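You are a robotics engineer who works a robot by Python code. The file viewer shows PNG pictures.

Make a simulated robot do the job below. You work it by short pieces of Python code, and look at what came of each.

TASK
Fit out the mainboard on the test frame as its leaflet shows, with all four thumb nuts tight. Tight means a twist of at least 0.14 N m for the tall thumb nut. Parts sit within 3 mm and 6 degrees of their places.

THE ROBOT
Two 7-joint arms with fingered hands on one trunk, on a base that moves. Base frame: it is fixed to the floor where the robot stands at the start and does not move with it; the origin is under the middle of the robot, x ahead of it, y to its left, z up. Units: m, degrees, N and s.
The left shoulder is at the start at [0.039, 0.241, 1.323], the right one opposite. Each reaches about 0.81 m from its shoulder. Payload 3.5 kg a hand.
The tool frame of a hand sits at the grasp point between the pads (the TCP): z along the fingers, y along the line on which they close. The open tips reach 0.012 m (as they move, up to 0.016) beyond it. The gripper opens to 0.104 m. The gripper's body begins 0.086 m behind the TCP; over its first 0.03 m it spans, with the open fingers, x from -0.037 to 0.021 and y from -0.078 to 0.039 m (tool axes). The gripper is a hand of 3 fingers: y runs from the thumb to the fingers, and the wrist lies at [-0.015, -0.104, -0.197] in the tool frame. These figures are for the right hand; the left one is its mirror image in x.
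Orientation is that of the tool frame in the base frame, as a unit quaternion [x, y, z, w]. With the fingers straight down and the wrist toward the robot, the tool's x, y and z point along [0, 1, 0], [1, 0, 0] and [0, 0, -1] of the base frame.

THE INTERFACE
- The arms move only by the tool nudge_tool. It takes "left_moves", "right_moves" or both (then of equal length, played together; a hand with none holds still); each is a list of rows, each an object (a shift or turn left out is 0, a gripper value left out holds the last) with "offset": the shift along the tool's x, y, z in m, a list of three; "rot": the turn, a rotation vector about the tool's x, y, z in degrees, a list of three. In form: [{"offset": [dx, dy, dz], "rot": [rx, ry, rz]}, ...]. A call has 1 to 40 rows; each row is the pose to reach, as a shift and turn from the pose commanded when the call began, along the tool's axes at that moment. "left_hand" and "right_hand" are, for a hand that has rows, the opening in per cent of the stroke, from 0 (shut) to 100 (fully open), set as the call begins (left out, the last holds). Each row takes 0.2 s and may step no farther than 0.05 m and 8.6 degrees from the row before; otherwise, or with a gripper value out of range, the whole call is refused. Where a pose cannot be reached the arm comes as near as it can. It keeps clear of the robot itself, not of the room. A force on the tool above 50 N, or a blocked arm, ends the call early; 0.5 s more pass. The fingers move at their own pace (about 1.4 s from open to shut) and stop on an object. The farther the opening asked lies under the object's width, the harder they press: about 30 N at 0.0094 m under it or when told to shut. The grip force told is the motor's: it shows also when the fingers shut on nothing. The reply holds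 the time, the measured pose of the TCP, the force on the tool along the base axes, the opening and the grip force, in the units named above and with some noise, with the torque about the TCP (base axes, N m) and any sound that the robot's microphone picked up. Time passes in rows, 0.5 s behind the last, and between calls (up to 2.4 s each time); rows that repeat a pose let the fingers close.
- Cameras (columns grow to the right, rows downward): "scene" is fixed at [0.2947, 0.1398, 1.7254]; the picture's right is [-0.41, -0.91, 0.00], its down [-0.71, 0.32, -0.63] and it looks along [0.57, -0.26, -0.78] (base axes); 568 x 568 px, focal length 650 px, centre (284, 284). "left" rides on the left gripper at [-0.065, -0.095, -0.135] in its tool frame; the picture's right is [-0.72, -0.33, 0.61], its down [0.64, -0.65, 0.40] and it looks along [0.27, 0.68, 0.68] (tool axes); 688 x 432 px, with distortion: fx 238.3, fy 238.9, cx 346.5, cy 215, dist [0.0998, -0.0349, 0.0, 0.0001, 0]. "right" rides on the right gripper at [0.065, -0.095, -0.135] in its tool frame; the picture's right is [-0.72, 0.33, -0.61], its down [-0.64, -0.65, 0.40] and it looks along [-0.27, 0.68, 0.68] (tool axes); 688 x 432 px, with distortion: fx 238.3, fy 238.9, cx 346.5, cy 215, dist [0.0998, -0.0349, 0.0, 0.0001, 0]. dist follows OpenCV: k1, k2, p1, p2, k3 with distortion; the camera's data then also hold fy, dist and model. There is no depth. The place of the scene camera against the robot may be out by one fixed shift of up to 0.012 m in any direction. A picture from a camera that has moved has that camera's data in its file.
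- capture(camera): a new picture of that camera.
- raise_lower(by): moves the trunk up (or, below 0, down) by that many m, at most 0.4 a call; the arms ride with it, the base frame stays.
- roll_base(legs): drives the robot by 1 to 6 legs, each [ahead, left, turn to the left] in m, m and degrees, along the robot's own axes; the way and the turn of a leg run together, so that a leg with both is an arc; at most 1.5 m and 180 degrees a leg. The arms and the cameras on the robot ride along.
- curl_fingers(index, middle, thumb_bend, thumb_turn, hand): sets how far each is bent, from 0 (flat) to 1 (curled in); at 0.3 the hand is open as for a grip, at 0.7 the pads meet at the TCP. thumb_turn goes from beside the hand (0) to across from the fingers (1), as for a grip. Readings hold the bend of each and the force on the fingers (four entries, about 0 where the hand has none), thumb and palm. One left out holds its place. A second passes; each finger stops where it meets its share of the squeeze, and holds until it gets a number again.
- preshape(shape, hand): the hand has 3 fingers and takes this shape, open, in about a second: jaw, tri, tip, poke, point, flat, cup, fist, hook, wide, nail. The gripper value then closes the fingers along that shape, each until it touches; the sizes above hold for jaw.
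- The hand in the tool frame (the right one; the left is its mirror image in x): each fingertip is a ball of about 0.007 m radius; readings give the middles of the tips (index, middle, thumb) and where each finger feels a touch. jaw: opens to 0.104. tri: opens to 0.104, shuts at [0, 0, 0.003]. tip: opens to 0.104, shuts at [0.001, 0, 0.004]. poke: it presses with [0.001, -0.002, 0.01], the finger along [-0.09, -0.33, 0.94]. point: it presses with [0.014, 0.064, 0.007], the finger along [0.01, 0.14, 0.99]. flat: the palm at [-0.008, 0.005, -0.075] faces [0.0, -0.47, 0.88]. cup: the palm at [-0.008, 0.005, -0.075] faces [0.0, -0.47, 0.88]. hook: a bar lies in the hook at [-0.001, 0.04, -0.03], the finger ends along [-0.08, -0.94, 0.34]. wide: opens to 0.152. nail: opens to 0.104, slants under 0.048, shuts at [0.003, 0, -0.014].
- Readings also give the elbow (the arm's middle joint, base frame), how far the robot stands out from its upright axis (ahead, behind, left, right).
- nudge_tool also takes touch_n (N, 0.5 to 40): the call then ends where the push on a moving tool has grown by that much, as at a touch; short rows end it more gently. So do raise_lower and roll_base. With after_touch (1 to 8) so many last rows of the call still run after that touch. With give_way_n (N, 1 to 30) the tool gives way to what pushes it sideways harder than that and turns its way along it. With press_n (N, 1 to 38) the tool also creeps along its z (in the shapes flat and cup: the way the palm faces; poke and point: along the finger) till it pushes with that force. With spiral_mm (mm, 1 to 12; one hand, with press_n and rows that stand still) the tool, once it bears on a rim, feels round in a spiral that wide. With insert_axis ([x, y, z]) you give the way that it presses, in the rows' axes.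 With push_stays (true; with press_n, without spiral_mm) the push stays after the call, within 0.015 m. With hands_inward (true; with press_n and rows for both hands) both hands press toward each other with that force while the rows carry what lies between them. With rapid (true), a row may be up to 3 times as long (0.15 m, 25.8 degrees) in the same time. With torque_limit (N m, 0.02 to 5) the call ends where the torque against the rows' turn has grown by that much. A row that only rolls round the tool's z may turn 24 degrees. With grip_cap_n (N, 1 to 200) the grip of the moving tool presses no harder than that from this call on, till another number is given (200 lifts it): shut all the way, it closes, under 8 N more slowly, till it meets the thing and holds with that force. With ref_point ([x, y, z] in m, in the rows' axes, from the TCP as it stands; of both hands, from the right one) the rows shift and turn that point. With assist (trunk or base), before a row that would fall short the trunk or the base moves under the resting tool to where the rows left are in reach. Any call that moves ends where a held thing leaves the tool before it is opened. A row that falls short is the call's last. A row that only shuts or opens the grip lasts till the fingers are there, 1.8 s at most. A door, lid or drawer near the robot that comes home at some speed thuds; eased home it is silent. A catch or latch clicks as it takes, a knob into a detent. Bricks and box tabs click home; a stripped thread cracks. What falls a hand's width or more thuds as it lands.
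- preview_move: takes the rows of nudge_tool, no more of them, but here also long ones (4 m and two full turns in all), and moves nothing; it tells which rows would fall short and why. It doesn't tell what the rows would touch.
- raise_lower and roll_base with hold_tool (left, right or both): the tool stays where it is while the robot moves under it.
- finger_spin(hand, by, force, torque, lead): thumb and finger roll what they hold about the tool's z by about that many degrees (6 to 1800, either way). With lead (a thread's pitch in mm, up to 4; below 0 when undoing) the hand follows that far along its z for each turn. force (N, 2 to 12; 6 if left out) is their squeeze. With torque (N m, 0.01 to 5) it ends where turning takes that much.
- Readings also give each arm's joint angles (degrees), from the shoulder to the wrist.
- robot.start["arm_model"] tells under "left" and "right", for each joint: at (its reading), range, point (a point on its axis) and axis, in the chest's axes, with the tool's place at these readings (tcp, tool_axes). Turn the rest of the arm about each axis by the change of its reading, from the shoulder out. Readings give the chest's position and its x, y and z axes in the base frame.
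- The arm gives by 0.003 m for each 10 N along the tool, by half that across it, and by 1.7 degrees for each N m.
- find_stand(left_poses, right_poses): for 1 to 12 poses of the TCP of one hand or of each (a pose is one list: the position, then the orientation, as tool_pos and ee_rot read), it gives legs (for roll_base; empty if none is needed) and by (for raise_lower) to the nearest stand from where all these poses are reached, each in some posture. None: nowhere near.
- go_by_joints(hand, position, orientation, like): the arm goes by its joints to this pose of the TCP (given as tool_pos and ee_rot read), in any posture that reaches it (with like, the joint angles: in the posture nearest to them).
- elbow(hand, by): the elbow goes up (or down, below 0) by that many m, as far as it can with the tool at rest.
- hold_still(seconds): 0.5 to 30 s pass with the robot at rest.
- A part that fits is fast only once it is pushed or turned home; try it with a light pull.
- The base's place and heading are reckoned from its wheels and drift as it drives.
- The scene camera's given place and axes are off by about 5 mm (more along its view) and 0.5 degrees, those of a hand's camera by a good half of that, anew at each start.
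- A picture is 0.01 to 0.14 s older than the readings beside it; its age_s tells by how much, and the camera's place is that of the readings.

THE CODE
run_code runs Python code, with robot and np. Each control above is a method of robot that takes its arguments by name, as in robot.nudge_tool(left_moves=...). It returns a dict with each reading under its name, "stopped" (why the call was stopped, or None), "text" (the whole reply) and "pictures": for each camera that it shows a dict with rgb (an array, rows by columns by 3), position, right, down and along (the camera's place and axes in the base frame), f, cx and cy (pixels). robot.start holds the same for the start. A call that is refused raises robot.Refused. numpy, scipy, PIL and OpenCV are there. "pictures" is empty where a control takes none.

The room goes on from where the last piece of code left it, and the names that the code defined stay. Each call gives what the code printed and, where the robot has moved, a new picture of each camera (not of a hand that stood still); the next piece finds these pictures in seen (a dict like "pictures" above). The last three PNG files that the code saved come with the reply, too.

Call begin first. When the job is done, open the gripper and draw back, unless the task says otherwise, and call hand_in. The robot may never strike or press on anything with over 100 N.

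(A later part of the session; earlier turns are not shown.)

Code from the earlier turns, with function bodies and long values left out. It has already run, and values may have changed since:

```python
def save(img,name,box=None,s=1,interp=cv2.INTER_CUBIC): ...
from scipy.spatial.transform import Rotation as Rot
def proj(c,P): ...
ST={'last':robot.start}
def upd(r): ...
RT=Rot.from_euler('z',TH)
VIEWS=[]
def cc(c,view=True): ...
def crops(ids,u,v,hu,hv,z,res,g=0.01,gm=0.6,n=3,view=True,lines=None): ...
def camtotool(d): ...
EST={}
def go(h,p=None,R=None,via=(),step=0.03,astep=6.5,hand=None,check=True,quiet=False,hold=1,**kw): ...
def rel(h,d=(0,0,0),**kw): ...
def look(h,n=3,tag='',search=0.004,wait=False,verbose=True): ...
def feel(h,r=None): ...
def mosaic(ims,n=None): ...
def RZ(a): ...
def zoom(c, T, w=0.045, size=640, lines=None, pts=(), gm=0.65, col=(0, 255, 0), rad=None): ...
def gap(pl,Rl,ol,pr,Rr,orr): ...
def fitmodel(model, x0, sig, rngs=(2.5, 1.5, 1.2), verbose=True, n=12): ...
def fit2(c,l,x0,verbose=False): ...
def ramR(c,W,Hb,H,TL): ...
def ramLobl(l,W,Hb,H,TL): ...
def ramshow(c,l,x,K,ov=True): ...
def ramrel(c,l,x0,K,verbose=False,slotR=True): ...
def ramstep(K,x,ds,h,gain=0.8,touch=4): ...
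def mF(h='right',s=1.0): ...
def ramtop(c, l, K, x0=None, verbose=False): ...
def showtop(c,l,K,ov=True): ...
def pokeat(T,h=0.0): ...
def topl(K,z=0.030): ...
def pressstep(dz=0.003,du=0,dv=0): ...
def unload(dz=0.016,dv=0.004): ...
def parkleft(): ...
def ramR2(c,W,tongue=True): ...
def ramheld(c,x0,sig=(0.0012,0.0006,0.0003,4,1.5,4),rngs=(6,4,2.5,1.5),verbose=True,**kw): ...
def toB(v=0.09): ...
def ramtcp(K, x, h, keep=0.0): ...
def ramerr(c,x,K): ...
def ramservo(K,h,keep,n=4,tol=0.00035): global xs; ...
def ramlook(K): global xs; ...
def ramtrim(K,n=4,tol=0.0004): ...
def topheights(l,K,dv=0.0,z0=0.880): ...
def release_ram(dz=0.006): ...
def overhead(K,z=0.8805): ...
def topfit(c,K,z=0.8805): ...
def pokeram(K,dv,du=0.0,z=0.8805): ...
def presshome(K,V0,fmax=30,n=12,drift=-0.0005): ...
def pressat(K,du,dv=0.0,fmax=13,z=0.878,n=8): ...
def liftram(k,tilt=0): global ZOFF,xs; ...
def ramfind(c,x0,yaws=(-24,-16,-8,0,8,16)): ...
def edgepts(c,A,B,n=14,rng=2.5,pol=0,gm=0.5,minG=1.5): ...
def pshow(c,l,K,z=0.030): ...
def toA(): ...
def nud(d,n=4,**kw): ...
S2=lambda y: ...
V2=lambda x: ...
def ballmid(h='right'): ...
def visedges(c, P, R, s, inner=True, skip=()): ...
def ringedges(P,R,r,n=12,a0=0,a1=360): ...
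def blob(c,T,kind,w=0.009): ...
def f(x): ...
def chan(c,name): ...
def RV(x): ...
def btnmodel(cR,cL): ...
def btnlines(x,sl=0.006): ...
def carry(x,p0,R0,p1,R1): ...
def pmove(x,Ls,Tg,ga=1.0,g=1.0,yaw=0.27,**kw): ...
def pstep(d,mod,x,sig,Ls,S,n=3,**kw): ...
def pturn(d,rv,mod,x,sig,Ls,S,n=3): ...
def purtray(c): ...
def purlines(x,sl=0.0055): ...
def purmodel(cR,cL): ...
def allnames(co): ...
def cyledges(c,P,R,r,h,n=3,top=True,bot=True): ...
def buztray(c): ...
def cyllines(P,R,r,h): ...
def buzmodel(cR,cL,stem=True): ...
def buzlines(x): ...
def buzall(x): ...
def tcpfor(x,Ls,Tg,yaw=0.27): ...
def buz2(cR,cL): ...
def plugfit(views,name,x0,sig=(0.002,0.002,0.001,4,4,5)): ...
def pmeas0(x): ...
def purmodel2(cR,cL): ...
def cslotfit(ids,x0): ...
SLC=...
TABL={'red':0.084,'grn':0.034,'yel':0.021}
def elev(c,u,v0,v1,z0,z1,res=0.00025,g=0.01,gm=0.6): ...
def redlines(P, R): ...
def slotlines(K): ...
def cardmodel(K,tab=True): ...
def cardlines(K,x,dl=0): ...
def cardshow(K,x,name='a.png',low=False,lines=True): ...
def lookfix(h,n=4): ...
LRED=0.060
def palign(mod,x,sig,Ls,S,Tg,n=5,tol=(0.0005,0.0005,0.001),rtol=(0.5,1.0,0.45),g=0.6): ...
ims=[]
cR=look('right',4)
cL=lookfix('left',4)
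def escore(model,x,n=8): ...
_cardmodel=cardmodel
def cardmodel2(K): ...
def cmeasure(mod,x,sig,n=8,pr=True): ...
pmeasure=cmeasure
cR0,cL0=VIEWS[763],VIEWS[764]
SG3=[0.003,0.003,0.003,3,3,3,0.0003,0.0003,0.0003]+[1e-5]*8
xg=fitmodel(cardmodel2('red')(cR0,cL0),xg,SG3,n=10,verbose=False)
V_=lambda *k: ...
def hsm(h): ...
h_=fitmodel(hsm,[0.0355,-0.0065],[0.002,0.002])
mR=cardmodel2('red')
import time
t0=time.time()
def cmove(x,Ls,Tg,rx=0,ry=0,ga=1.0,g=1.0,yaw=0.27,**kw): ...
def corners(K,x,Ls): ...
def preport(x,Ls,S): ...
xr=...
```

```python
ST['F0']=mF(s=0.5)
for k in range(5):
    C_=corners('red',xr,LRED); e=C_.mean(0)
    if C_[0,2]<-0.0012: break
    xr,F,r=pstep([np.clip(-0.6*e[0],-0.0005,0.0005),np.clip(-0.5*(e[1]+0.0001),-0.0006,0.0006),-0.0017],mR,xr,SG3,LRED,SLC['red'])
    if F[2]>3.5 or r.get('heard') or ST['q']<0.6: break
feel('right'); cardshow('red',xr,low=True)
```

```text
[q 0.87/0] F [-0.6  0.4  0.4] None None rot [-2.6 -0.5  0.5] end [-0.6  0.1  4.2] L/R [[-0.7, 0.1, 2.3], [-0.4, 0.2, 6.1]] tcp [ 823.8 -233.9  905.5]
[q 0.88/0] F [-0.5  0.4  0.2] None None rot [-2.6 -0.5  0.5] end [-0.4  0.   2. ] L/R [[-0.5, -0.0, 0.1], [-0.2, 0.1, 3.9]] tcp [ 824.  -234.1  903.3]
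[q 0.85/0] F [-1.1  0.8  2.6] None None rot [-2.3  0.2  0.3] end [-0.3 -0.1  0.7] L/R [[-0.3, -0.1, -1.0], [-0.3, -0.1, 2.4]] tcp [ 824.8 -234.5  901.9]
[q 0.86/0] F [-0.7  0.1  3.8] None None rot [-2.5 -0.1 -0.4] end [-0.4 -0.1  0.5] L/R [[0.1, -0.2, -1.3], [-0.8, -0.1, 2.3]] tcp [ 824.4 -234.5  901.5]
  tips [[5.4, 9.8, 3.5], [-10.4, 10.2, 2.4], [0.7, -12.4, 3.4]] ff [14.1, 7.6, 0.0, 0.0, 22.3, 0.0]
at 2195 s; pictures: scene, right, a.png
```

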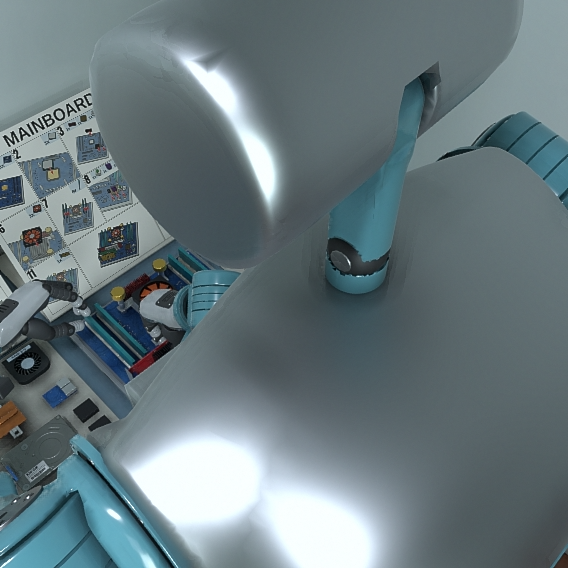

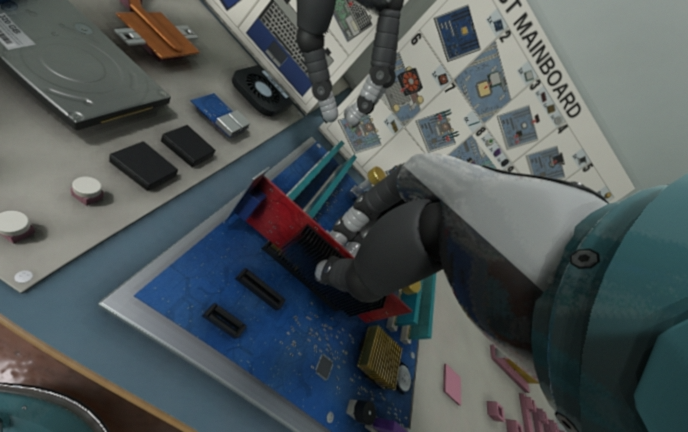

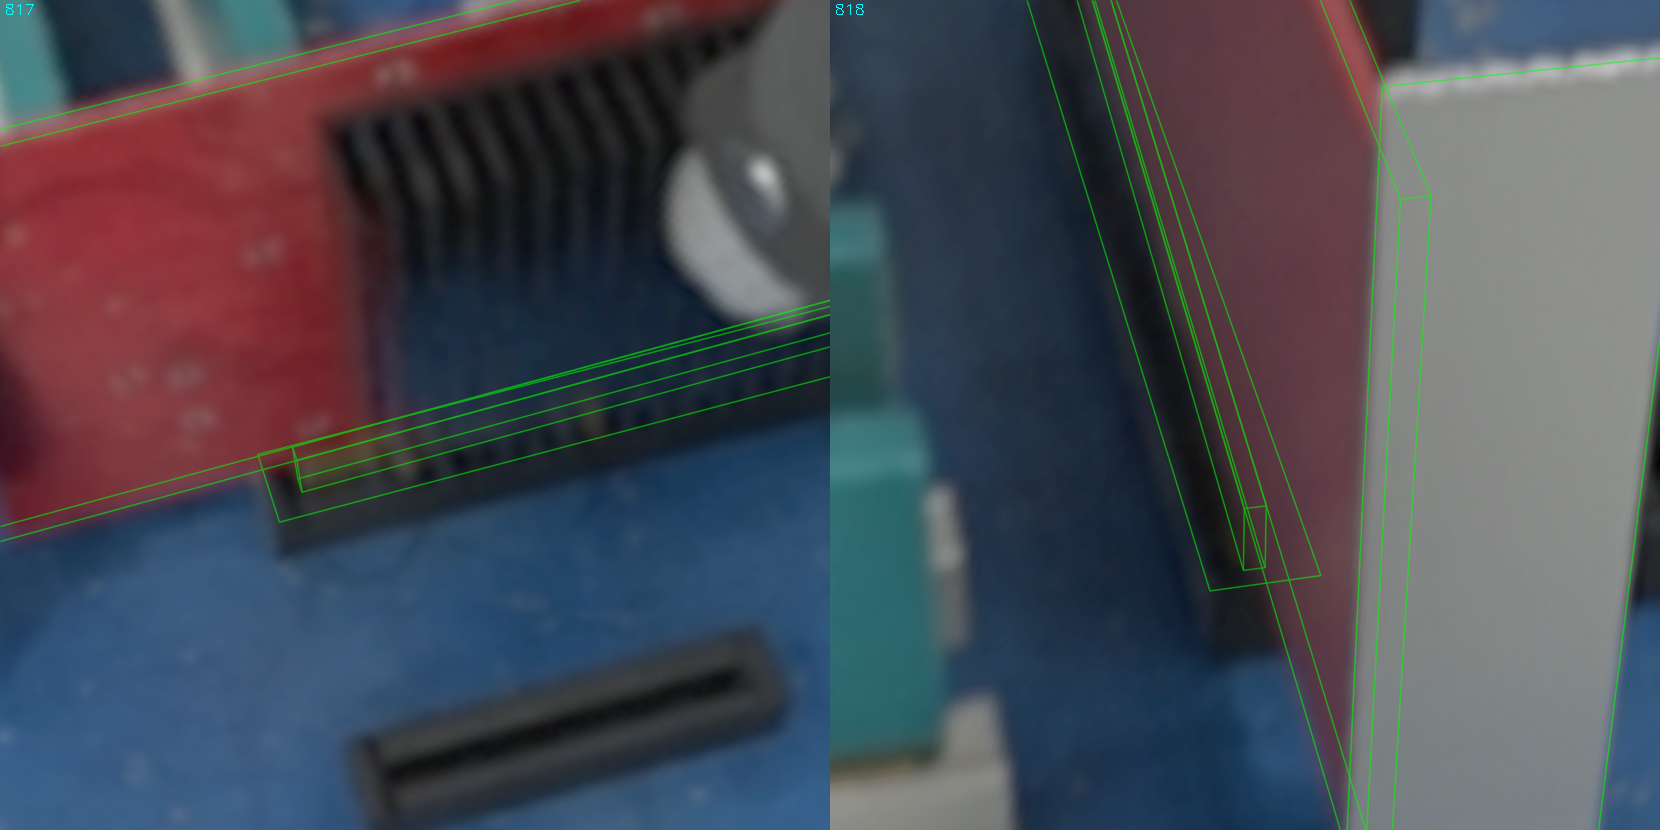

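```python
for k in range(2):
    a=np.clip(-xr[3]*(0.55 if k==0 else 0.9),-1.5,1.5); C_=corners('red',xr,LRED)
    xr,F,r=pturn([np.clip(-0.4*C_[:,0].mean(),-0.0003,0.0003),0.0002,-np.radians(a)*0.042-0.0005],[a,0,np.clip(0.6*(0.27-xr[5]),-0.6,0.6)],mR,xr,SG3,LRED,SLC['red'])
    if F[2]>9 or ST['q']<0.6: break
feel('right'); cardshow('red',xr,low=True)
```

```text
[q 0.86/0] F [-0.8  0.6  4.3] None None rot [-1.8 -0.1 -0.3] end [-0.4 -0.3 -0.5] L/R [[0.0, -0.3, -1.8], [-0.8, -0.2, 0.9]] tcp [ 824.5 -235.2  900.4]
[q 0.88/0] F [-1.4  1.2  8.3] None None rot [-1.  -0.1 -0.3] end [-0.3 -0.2 -0.7] L/R [[0.2, -0.2, -1.4], [-0.7, -0.2, 0.0]] tcp [ 824.6 -235.8  900.1]
  tips [[5.4, 9.8, 3.5], [-11.7, 9.0, 3.3], [0.3, -12.1, 1.0]] ff [14.3, 8.2, 0.0, 0.0, 23.6, 0.0]
at 2199 s; pictures: scene, right, a.png
```

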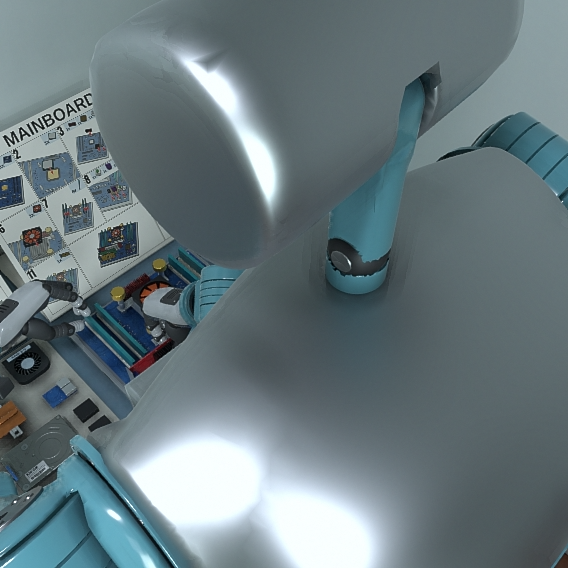

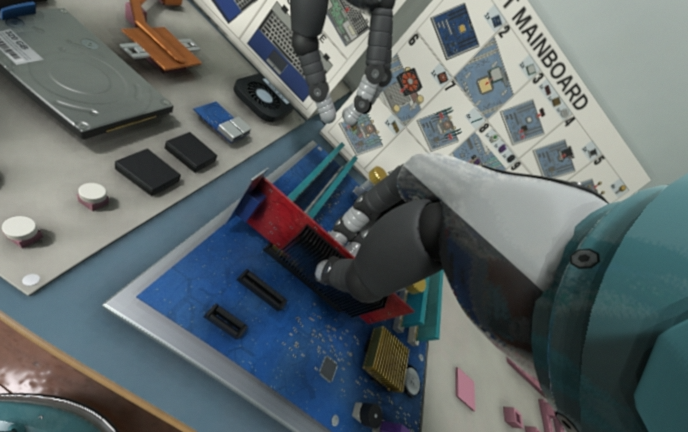

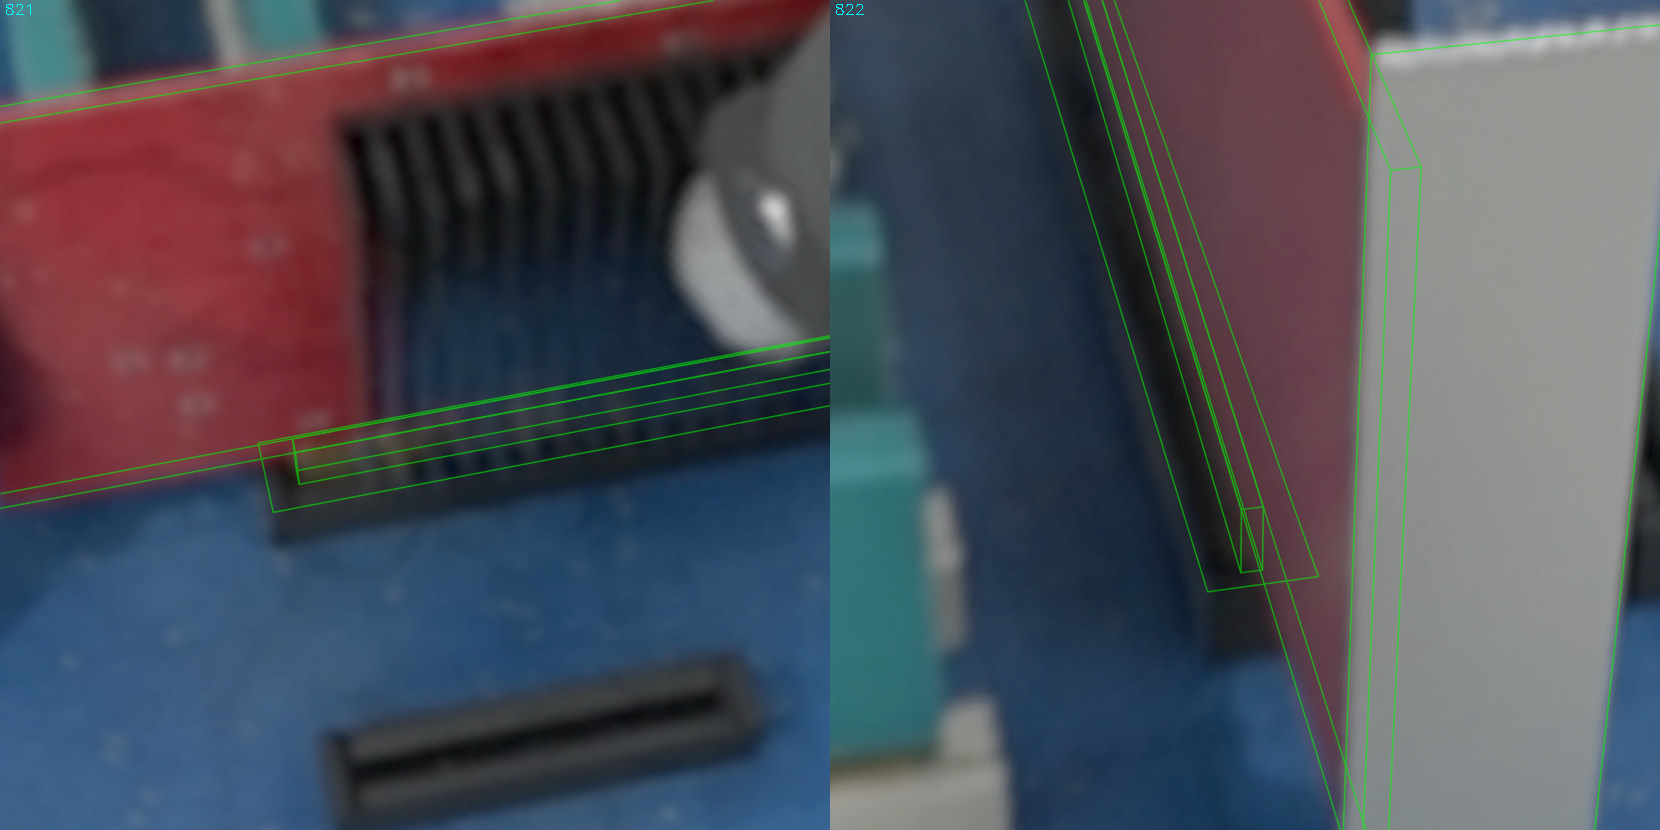

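```python
xr,F,r=pturn([0.0002,0.0006,0.0012],[0.3,0,1.6],mR,xr,SG3,LRED,SLC['red']); feel('right')
```

```text
[q 0.88/0] F [-1.7  0.6  6.8] None None rot [-1.3 -0.   0.6] end [-0.3 -0.3 -0.8] L/R [[-0.6, -0.3, -1.7], [-0.1, -0.3, 0.2]] tcp [ 824.6 -235.7  900. ]
  tips [[5.4, 9.8, 3.5], [-11.7, 9.0, 3.3], [0.2, -11.8, 2.6]] ff [14.7, 7.4, 0.1, 0.1, 23.1, 0.0]
at 2200 s; pictures: scene
```

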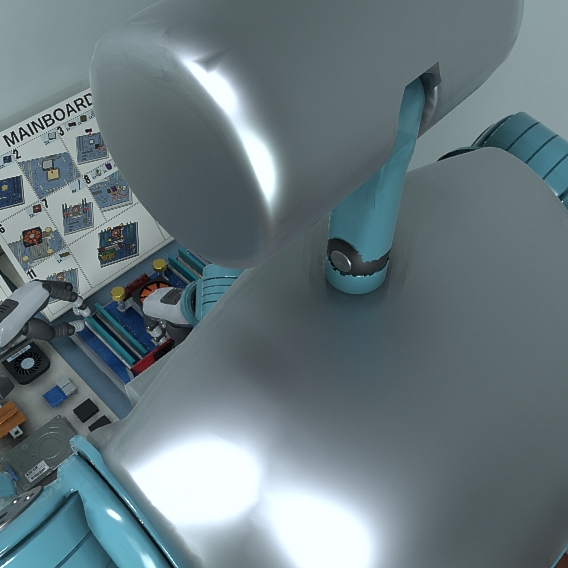

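```python
xr,F,r=pstep([-0.0003,0.0003,0.002],mR,xr,SG3,LRED,SLC['red'])
xr,F,r=pstep([0,0.0012,0.0008],mR,xr,SG3,LRED,SLC['red'])
if corners('red',xr,LRED)[:,1].mean()<0.0005 and F[1]>-1.5: xr,F,r=pstep([0,0.001,0.0],mR,xr,SG3,LRED,SLC['red'])
feel('right'); cardshow('red',xr,low=True,lines=False)
```

```text
[q 0.88/0] F [-0.6  0.3  4.9] None None rot [-0.9 -0.4  0.6] end [-0.4 -0.3 -0.7] L/R [[-0.6, -0.3, -1.4], [-0.1, -0.3, -0.1]] tcp [ 824.3 -236.2  900.1]
[q 0.89/0] F [-0.8 -0.1 -0.3] None None rot [-1.5  0.3  0.6] end [-0.3 -0.4 -0.8] L/R [[-0.6, -0.4, -1.9], [-0.1, -0.4, 0.3]] tcp [ 825.  -235.6  900.5]
[q 0.89/0] F [-0.7 -1.  -1.8] None None rot [-2.7  0.3  0.6] end [-0.3 -0.2 -0.7] L/R [[-0.5, -0.3, -2.7], [-0.1, -0.2, 1.3]] tcp [ 825.  -234.4  900.5]
  tips [[5.4, 9.8, 3.5], [-11.7, 9.0, 3.3], [0.2, -11.8, 2.6]] ff [13.4, 7.0, 0.0, 0.0, 20.7, 0.0]
at 2204 s; pictures: scene, a.png
```

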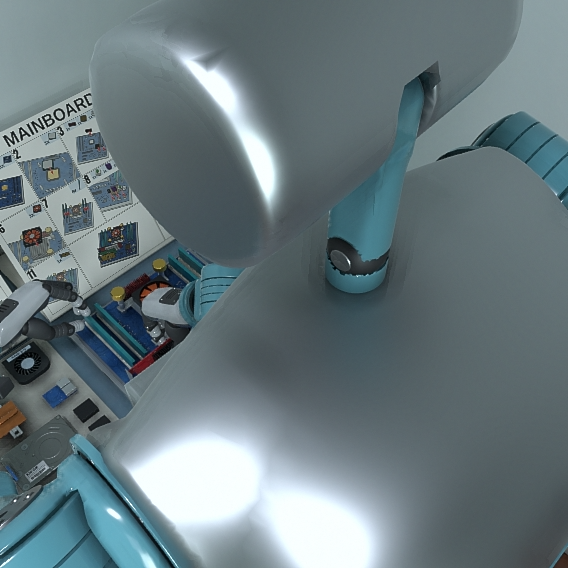

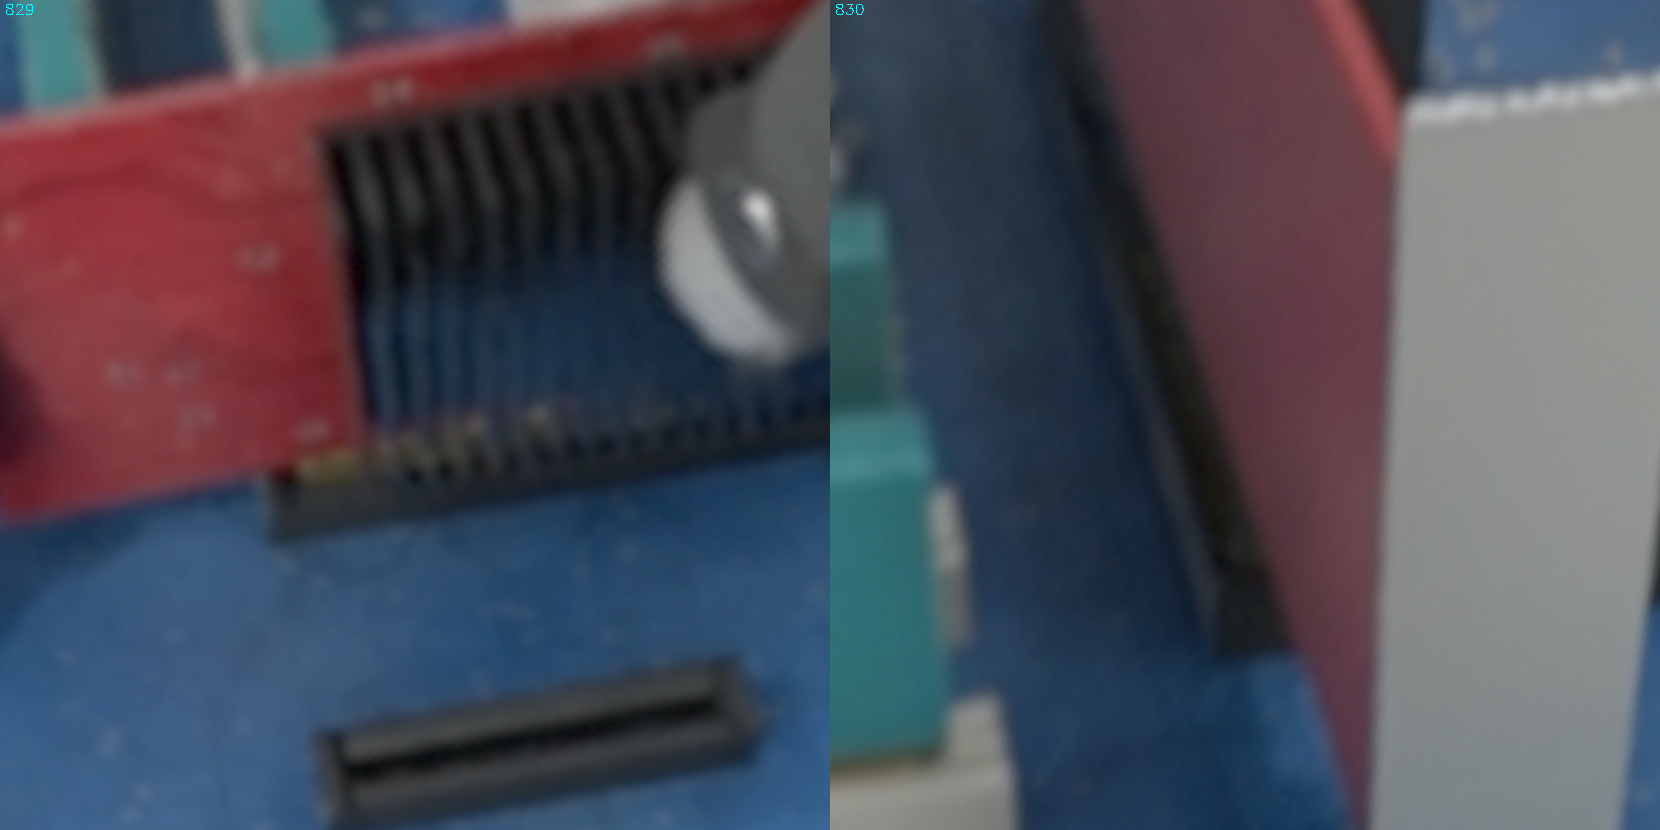

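```python
save(crops([750,752,754,755,748,296],1.04,-0.675,0.03,0.085,0.8292,0.0002,n=2),'a.png')
```

```text
at 2204 s; pictures: a.png
```

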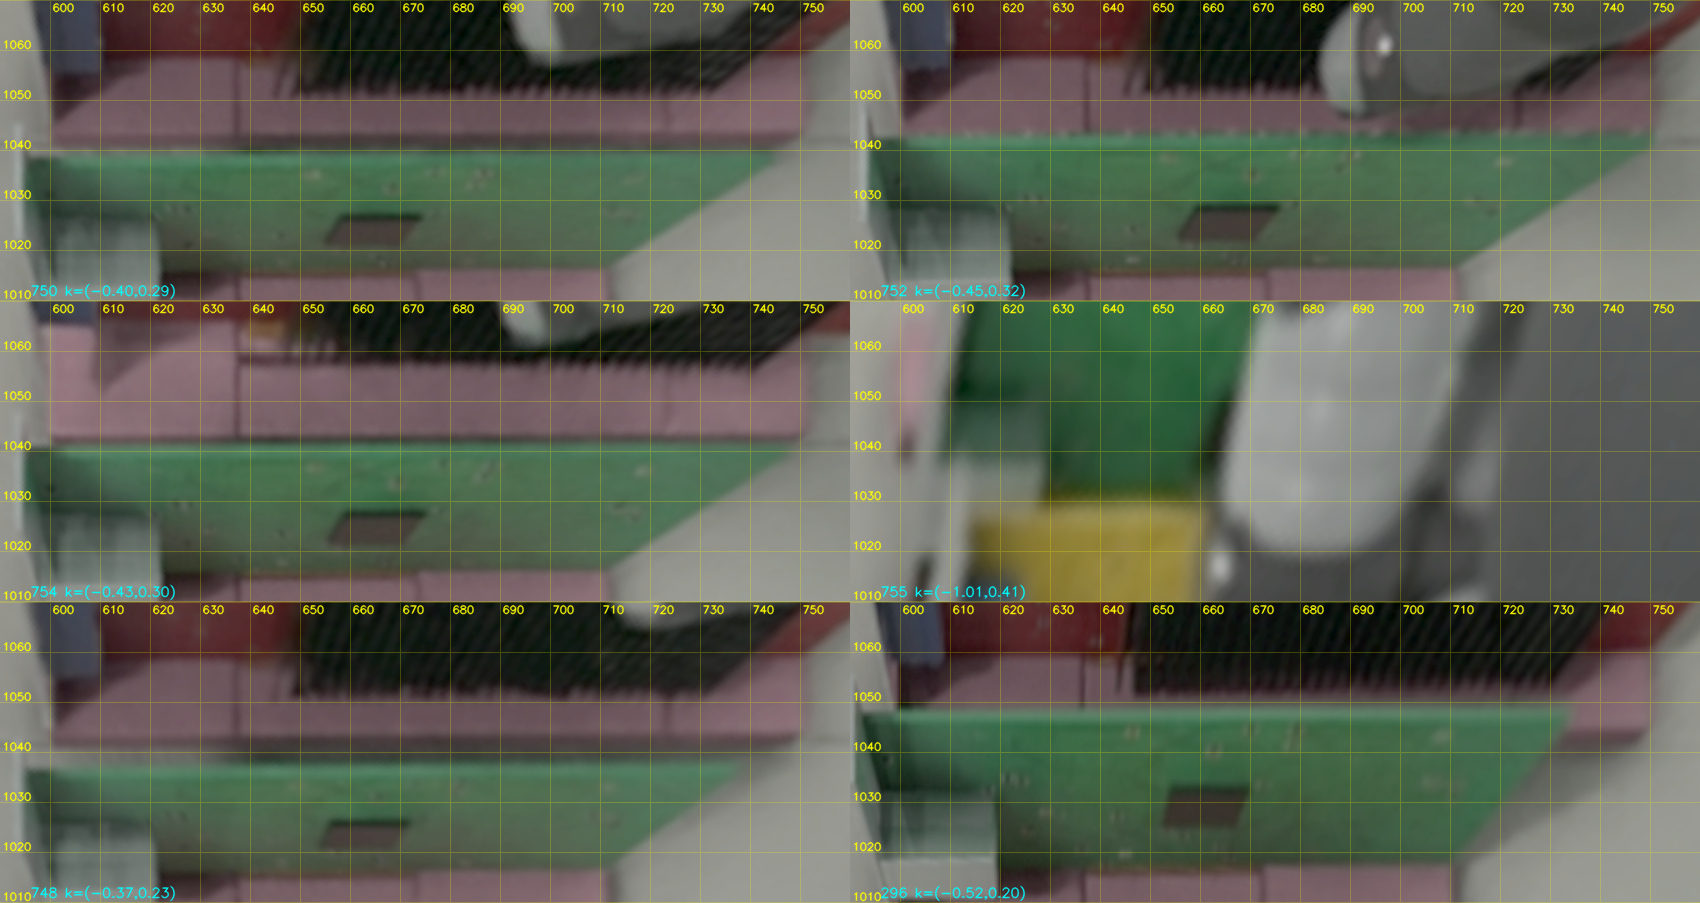

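```python
xr,F,r=pstep([0,-0.0008,0.0025],mR,xr,SG3,LRED,SLC['red'])
for k in range(3):
    if corners('red',xr,LRED)[:,2].mean()>0.002: break
    xr,F,r=pstep([0,0,0.0015],mR,xr,SG3,LRED,SLC['red'])
for k in range(4):
    C_=corners('red',xr,LRED); e=C_.mean(0)-[0,0.0007,0.003]
    if np.abs(C_[:,0]).max()<0.0005 and abs(e[1])<0.00035 and abs(xr[3]+0.5)<0.5: break
    r=cmove(xr,LRED,SLC['red']+[0,0.0007,0.003],rx=-0.5,ga=0.75,g=0.65,touch_n=5); xr=pmeasure(mR,xr,SG3); preport(xr,LRED,SLC['red'])
feel('right'); cardshow('red',xr,low=True)
```

```text
[q 0.88/0] F [-0.4  0.   0.2] None None rot [-0.6 -0.5  1.9] end [0.8 2.  2.3] L/R [[-0.4, 1.9, 1.9], [2.0, 2.0, 2.8]] tcp [ 825.2 -234.2  903.5]
[q 0.89/0] rot [-0.4  0.3  0.7] end [-0.4  0.4  2.2] L/R [[-0.7, 0.4, 1.9], [-0.0, 0.4, 2.5]] tcp [ 824.8 -235.8  903.6]
[q 0.86/0] rot [-0.1 -0.1  0.2] end [-0.5  1.6  3.1] L/R [[-0.5, 1.6, 3.0], [-0.5, 1.6, 3.1]] tcp [ 824.3 -235.   904.4]
[q 0.88/0] rot [0.4 0.6 0.4] end [-1.   1.5  3. ] L/R [[-1.0, 1.5, 3.3], [-0.9, 1.5, 2.7]] tcp [ 824.3 -235.4  904.6]
[q 0.86/0] rot [-0.   0.1  0.3] end [-0.1  0.7  2.8] L/R [[-0.0, 0.7, 2.8], [-0.0, 0.7, 2.8]] tcp [ 824.8 -235.8  904.3]
  tips [[5.4, 9.8, 3.5], [-10.5, 10.8, 3.4], [0.2, -11.8, 2.6]] ff [14.2, 6.3, 0.0, 0.1, 20.5, 0.1]
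at 2208 s; pictures: scene, right, a.png
```

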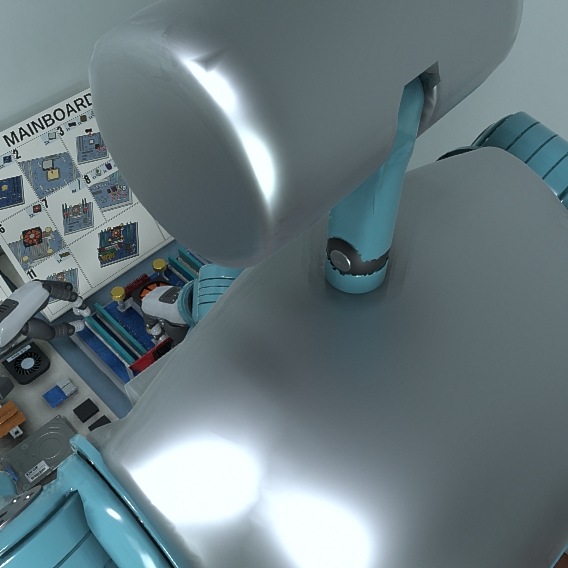

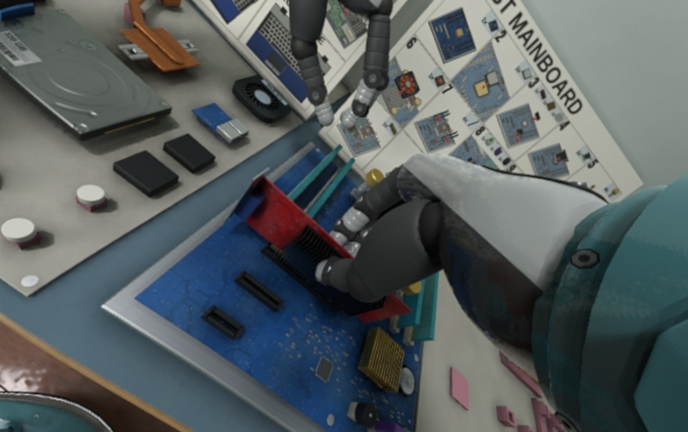

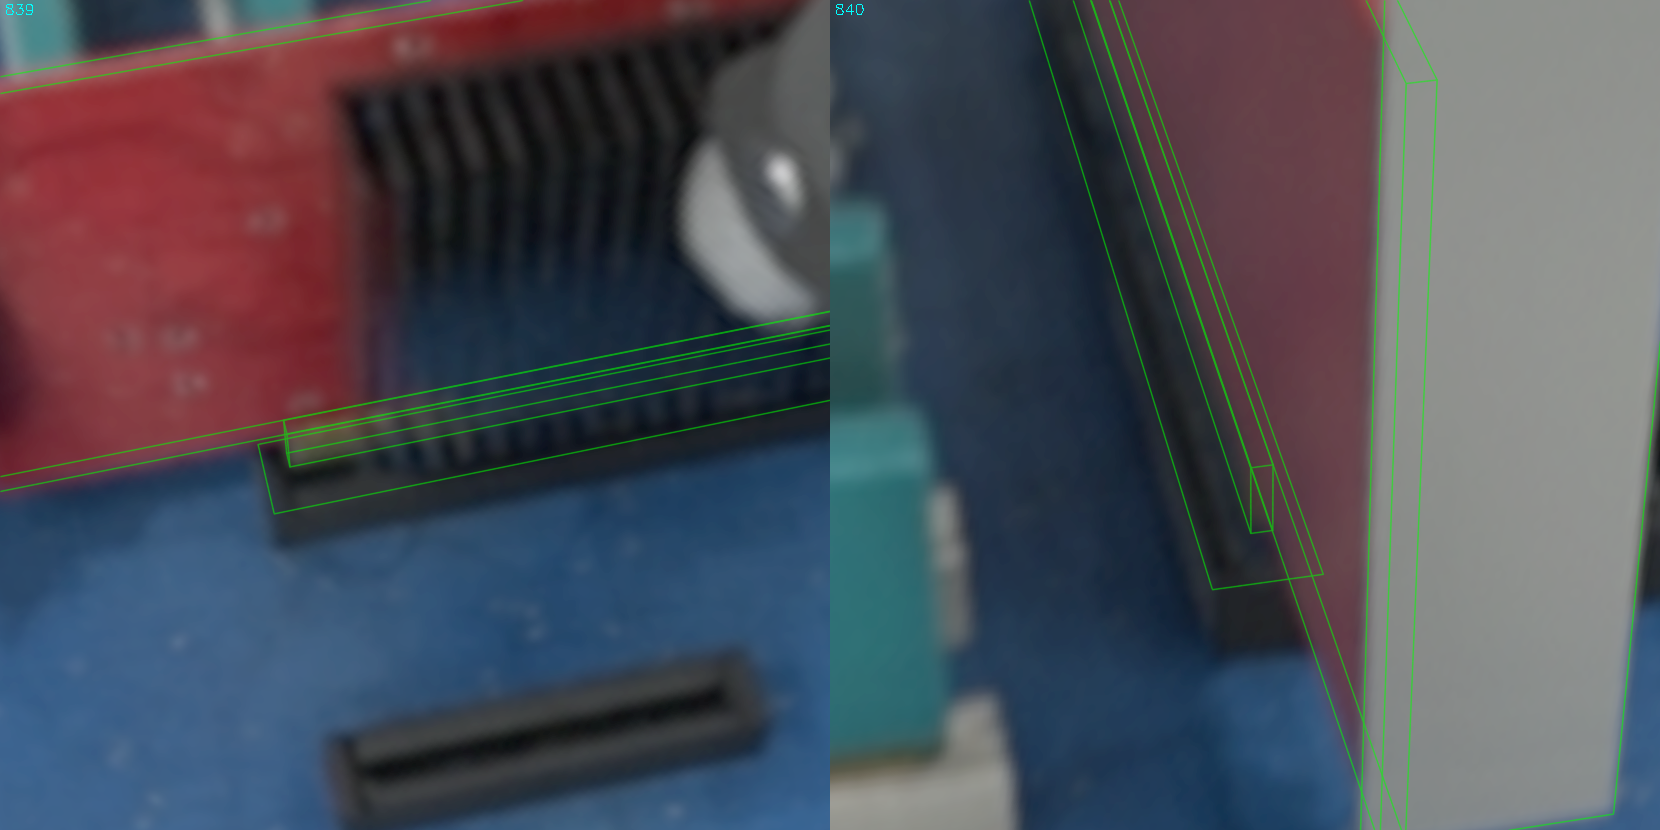

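```python
ST['F0']=mF(s=0.5)
for k in range(6):
    C_=corners('red',xr,LRED); e=C_.mean(0)-[0,0.0007,0]
    d=[np.clip(-0.5*e[0],-0.0003,0.0003),np.clip(-0.5*e[1],-0.0004,0.0004),-0.0018] if e[2]>0.001 else [0,np.clip(xr[3]*0.0004,-0.0005,0.0005),-0.002]
    xr,F,r=pstep(d,mR,xr,SG3,LRED,SLC['red'])
    if F[2]>7 or r.get('heard') or ST['q']<0.6 or abs(xr[3])>2: break
feel('right'); cardshow('red',xr,low=True)
```

```text
[q 0.85/0] F [-0.   0.5  0.6] None None rot [-0.1  0.5  0.3] end [-0.4  0.7  1.8] L/R [[-0.4, 0.7, 1.8], [-0.3, 0.7, 1.8]] tcp [ 824.9 -235.7  903.3]
[q 0.86/0] F [-0.2  0.7  3.1] None None rot [-0.4  0.5  0.3] end [-0.4  0.7  0.7] L/R [[-0.3, 0.7, 0.4], [-0.4, 0.7, 1.0]] tcp [ 824.8 -235.3  902. ]
[q 0.86/0] F [-1.   1.3  5.2] None None rot [-0.5  0.9  0.2] end [-0.4  0.7 -0.1] L/R [[-0.3, 0.7, -0.4], [-0.4, 0.7, 0.3]] tcp [ 825.2 -235.3  901.1]
[q 0.85/0] F [-1.3  0.7  8.8] None None rot [-1.5  1.3  0.1] end [-0.3  0.5 -0.9] L/R [[-0.2, 0.5, -2.0], [-0.5, 0.5, 0.1]] tcp [ 825.6 -234.7  900. ]
  tips [[5.4, 9.8, 3.5], [-10.5, 10.8, 3.4], [0.2, -11.8, 2.6]] ff [14.3, 6.7, 0.0, 0.0, 22.7, 0.1]
at 2214 s; pictures: scene, right, a.png
```

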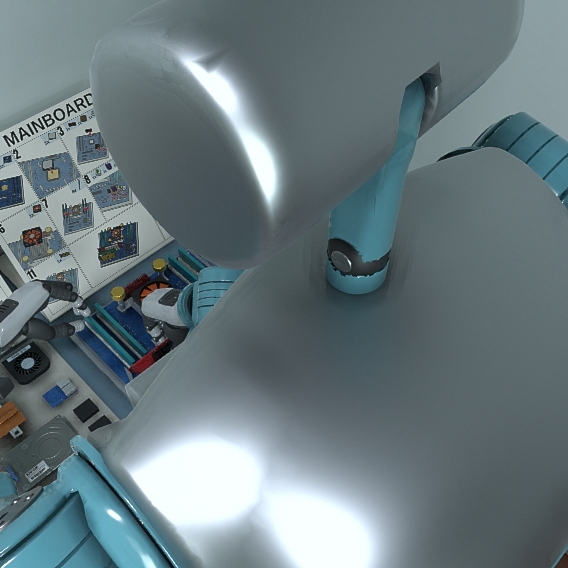

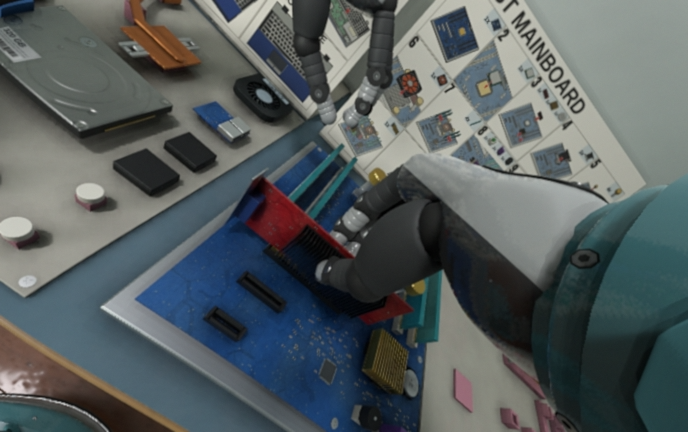

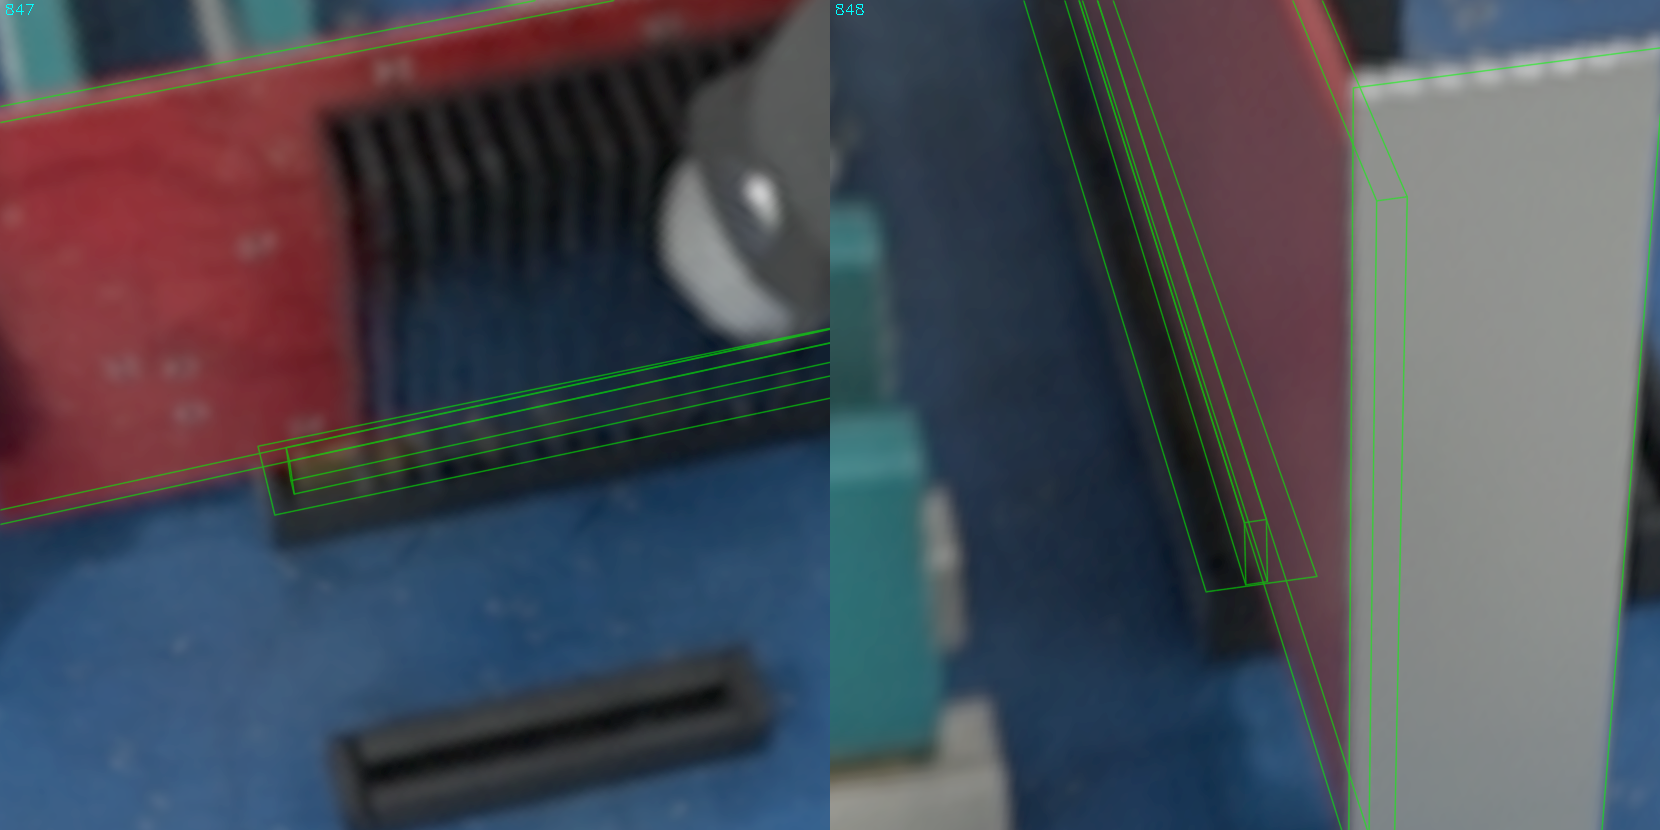

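```python
Ts=[];Fs=[]
for k in range(6):
    r=upd(robot.hold_still(seconds=0.5)); Ts.append(RT.inv().apply(r['right_torque'])); Fs.append(RT.inv().apply(r['right_mean force']))
print(np.round(np.mean(Ts,0),3),np.round(np.mean(Fs,0)-ST['F0'],2),ST['F0']); feel('right'); print(r['right_touch'])
```

```text
[-0.01   0.069 -0.003] [-1.39  1.05  8.75] [-0.3337 -0.3567 -1.7   ]
  tips [[5.5, 10.1, 3.0], [-11.1, 9.8, 3.1], [0.2, -11.8, 2.6]] ff [13.9, 6.8, 0.1, 0.1, 22.4, 0.1]
[[0.0051, 0.0056, 0.0027], [-0.0109, 0.0046, 0.0035], [-0.0001, -0.0076, 0.0028]]
at 2217 s; pictures: scene
```

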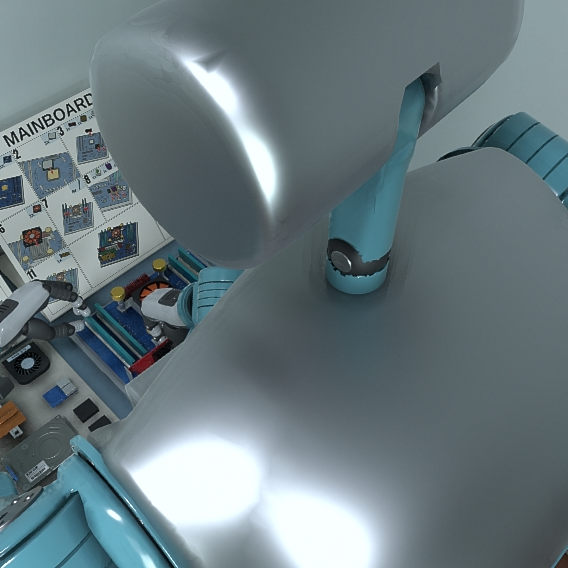

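```python
def cpress(K,mod,x,Ls,fmax,n=8,dz=0.002):
    F=mF(s=0.5)-ST['F0']; r={}
    for k in range(n):
        dv=np.clip(x[3]*0.0007,-0.0012,0.0012); du=np.clip(-x[4]*0.0006,-0.001,0.001); big=abs(x[3])>1.6 or abs(x[4])>2.2
        x,F,r=pstep([du,dv+(0 if big else -0.0003),0 if big else -dz],mod,x,SG3,Ls,SLC[K])
        if F[2]>fmax or r.get('heard') or ST['q']<0.6 or abs(x[3])>4: break
    feel('right'); return x,F,r
xr,F,r=cpress('red',mR,xr,LRED,17,n=7); cardshow('red',xr,low=True)
```

```text
[q 0.85/0] F [-1.   1.1 10.5] None None rot [-0.5  0.3 -0.2] end [-0.3  0.5 -1.3] L/R [[0.1, 0.5, -1.7], [-0.7, 0.5, -0.9]] tcp [ 824.7 -234.9  899.5]
[q 0.85/0] F [-1.5  2.  11.9] None None rot [ 0.9  0.8 -0.3] end [-0.3  0.4 -2.1] L/R [[0.1, 0.4, -1.5], [-0.7, 0.4, -2.8]] tcp [ 825.1 -235.9  898.7]
[q 0.85/0] F [-2.   2.1 13.9] None None rot [ 0.8  0.8 -0.2] end [-0.3  0.3 -2.6] L/R [[0.0, 0.3, -2.0], [-0.7, 0.3, -3.2]] tcp [ 825.1 -236.   898. ]
[q 0.85/0] F [-1.4  2.3 13.6] snap None rot [-0.3 -0.1  0.5] end [-0.3  0.1 -5.4] L/R [[-0.5, 0.1, -5.6], [-0.1, 0.1, -5.2]] tcp [ 824.3 -235.1  895. ]
  tips [[4.6, 9.2, 2.8], [-12.8, 10.5, 3.5], [-1.4, -12.3, 2.7]] ff [14.5, 7.8, 0.0, 0.0, 23.8, 0.0]
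at 2224 s; pictures: scene, right, a.png
```

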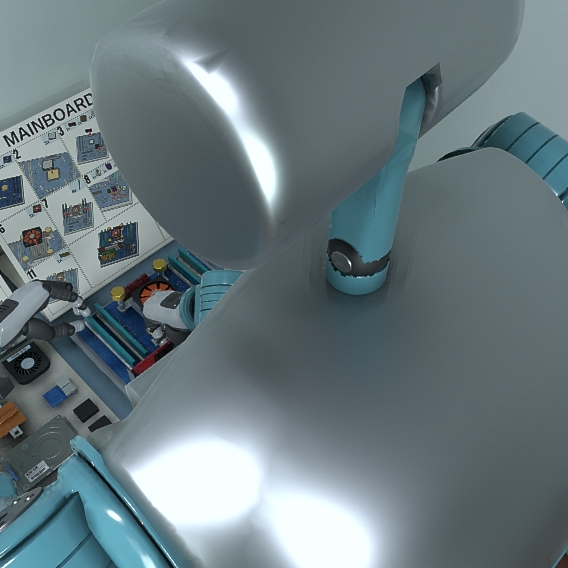

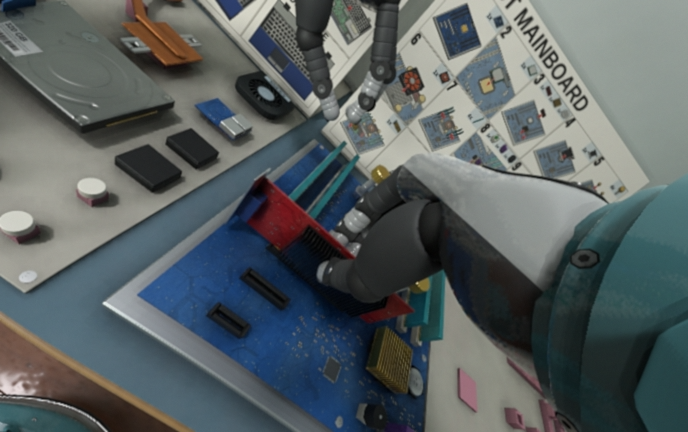

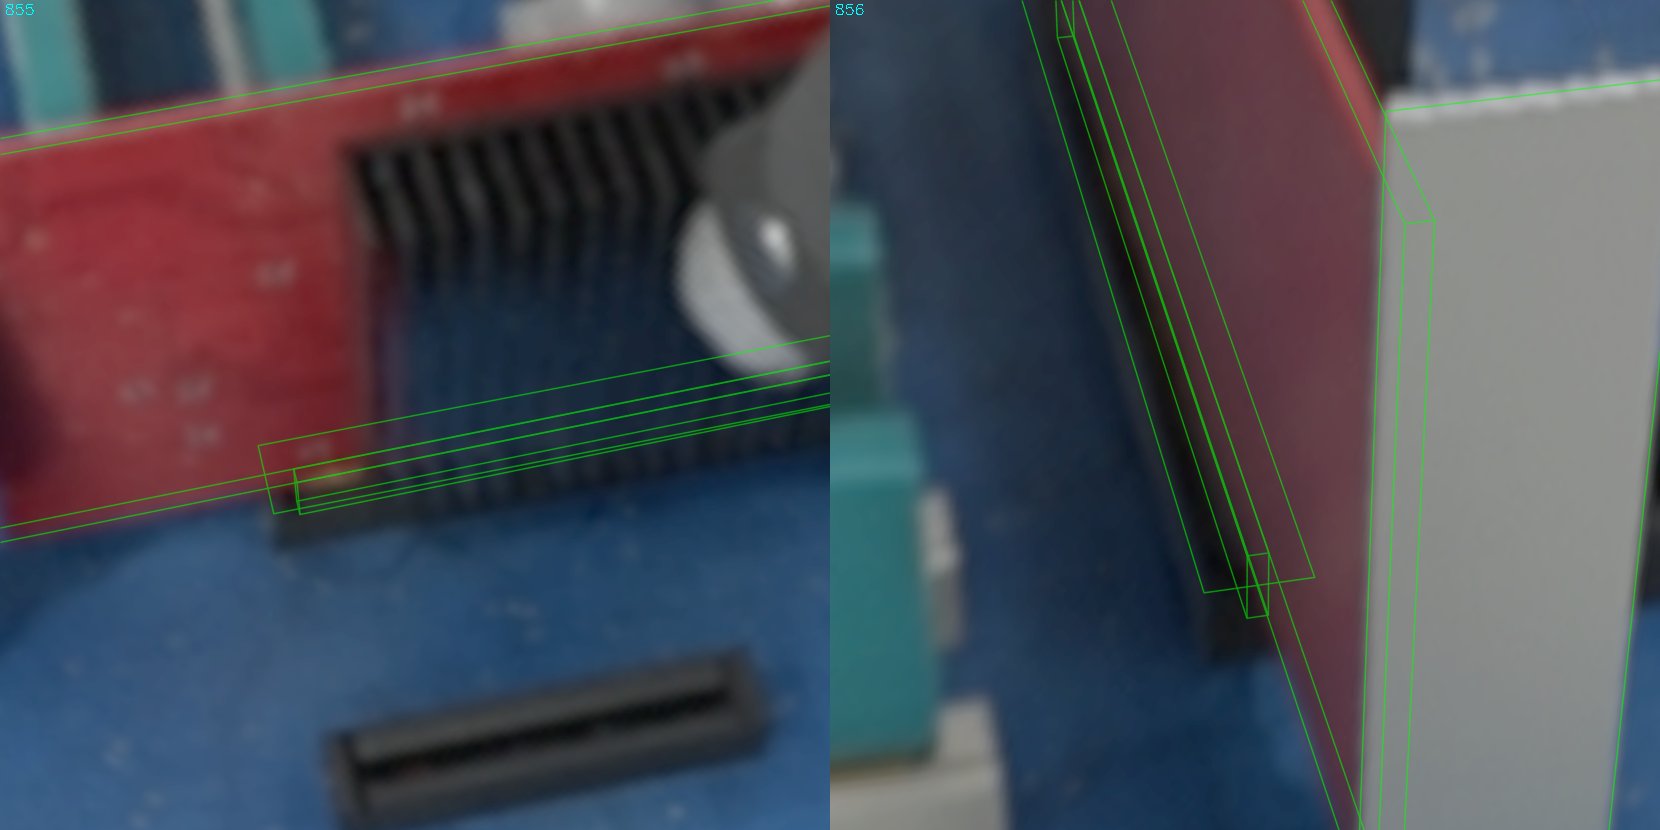

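```python
xr,F,r=pstep([0,-0.0003,-0.0015],mR,xr,SG3,LRED,SLC['red'])
def cunload(K,mod,x,Ls,F,n=9,fpull=-1.5):
    for k in range(n):
        dz=0.003 if F[2]>8 else 0.0016
        x,F,r=pstep([np.clip(-x[4]*0.0005+0.0001*F[0],-0.0008,0.0008),np.clip(x[3]*0.0005+0.0002*F[1],-0.001,0.001),dz],mod,x,SG3,Ls,SLC[K])
        if F[2]<fpull or ST['q']<0.6: break
    feel('right'); return x,F,r
xr,F,r=cunload('red',mR,xr,LRED,F)
```

```text
[q 0.86/0] F [-1.7  1.8 14.7] None None rot [ 0.1 -0.4  0.5] end [-0.3  0.3 -5.5] L/R [[-0.4, 0.3, -5.4], [-0.1, 0.3, -5.5]] tcp [ 824.  -235.2  894.8]
[q 0.86/0] F [-0.1  3.1  9.3] None None rot [ 0.1 -1.2  0.5] end [-0.2  0.3 -5.5] L/R [[-0.4, 0.4, -5.4], [-0.1, 0.4, -5.6]] tcp [ 823.5 -235.3  894.9]
[q 0.84/0] F [-0.1  1.5  5.9] None None rot [ 0.1 -0.5  0.6] end [-0.3  0.3 -5.6] L/R [[-0.5, 0.3, -5.5], [-0.1, 0.3, -5.7]] tcp [ 824.1 -235.3  895.1]
[q 0.88/0] F [0.  3.2 2.5] None None rot [ 0.1 -0.3  0.5] end [-0.3  0.3 -5.5] L/R [[-0.5, 0.3, -5.4], [-0.1, 0.3, -5.6]] tcp [ 824.1 -235.3  895.5]
[q 0.86/0] F [ 0.7  1.1 -0.2] None None rot [ 0.1 -0.5  0.6] end [-0.3  0.3 -5.6] L/R [[-0.5, 0.3, -5.5], [-0.1, 0.3, -5.7]] tcp [ 823.9 -235.2  895.6]
[q 0.87/0] F [-0.1 -1.1 -3. ] None None rot [0.1 0.4 0.6] end [-0.3  0.2 -5.6] L/R [[-0.5, 0.2, -5.5], [-0.1, 0.2, -5.7]] tcp [ 824.7 -235.1  895.9]
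  tips [[4.6, 9.2, 2.8], [-12.8, 10.5, 3.5], [-1.1, -11.3, 3.0]] ff [13.8, 6.4, 0.1, 0.1, 20.3, 0.1]
at 2232 s; pictures: scene
```

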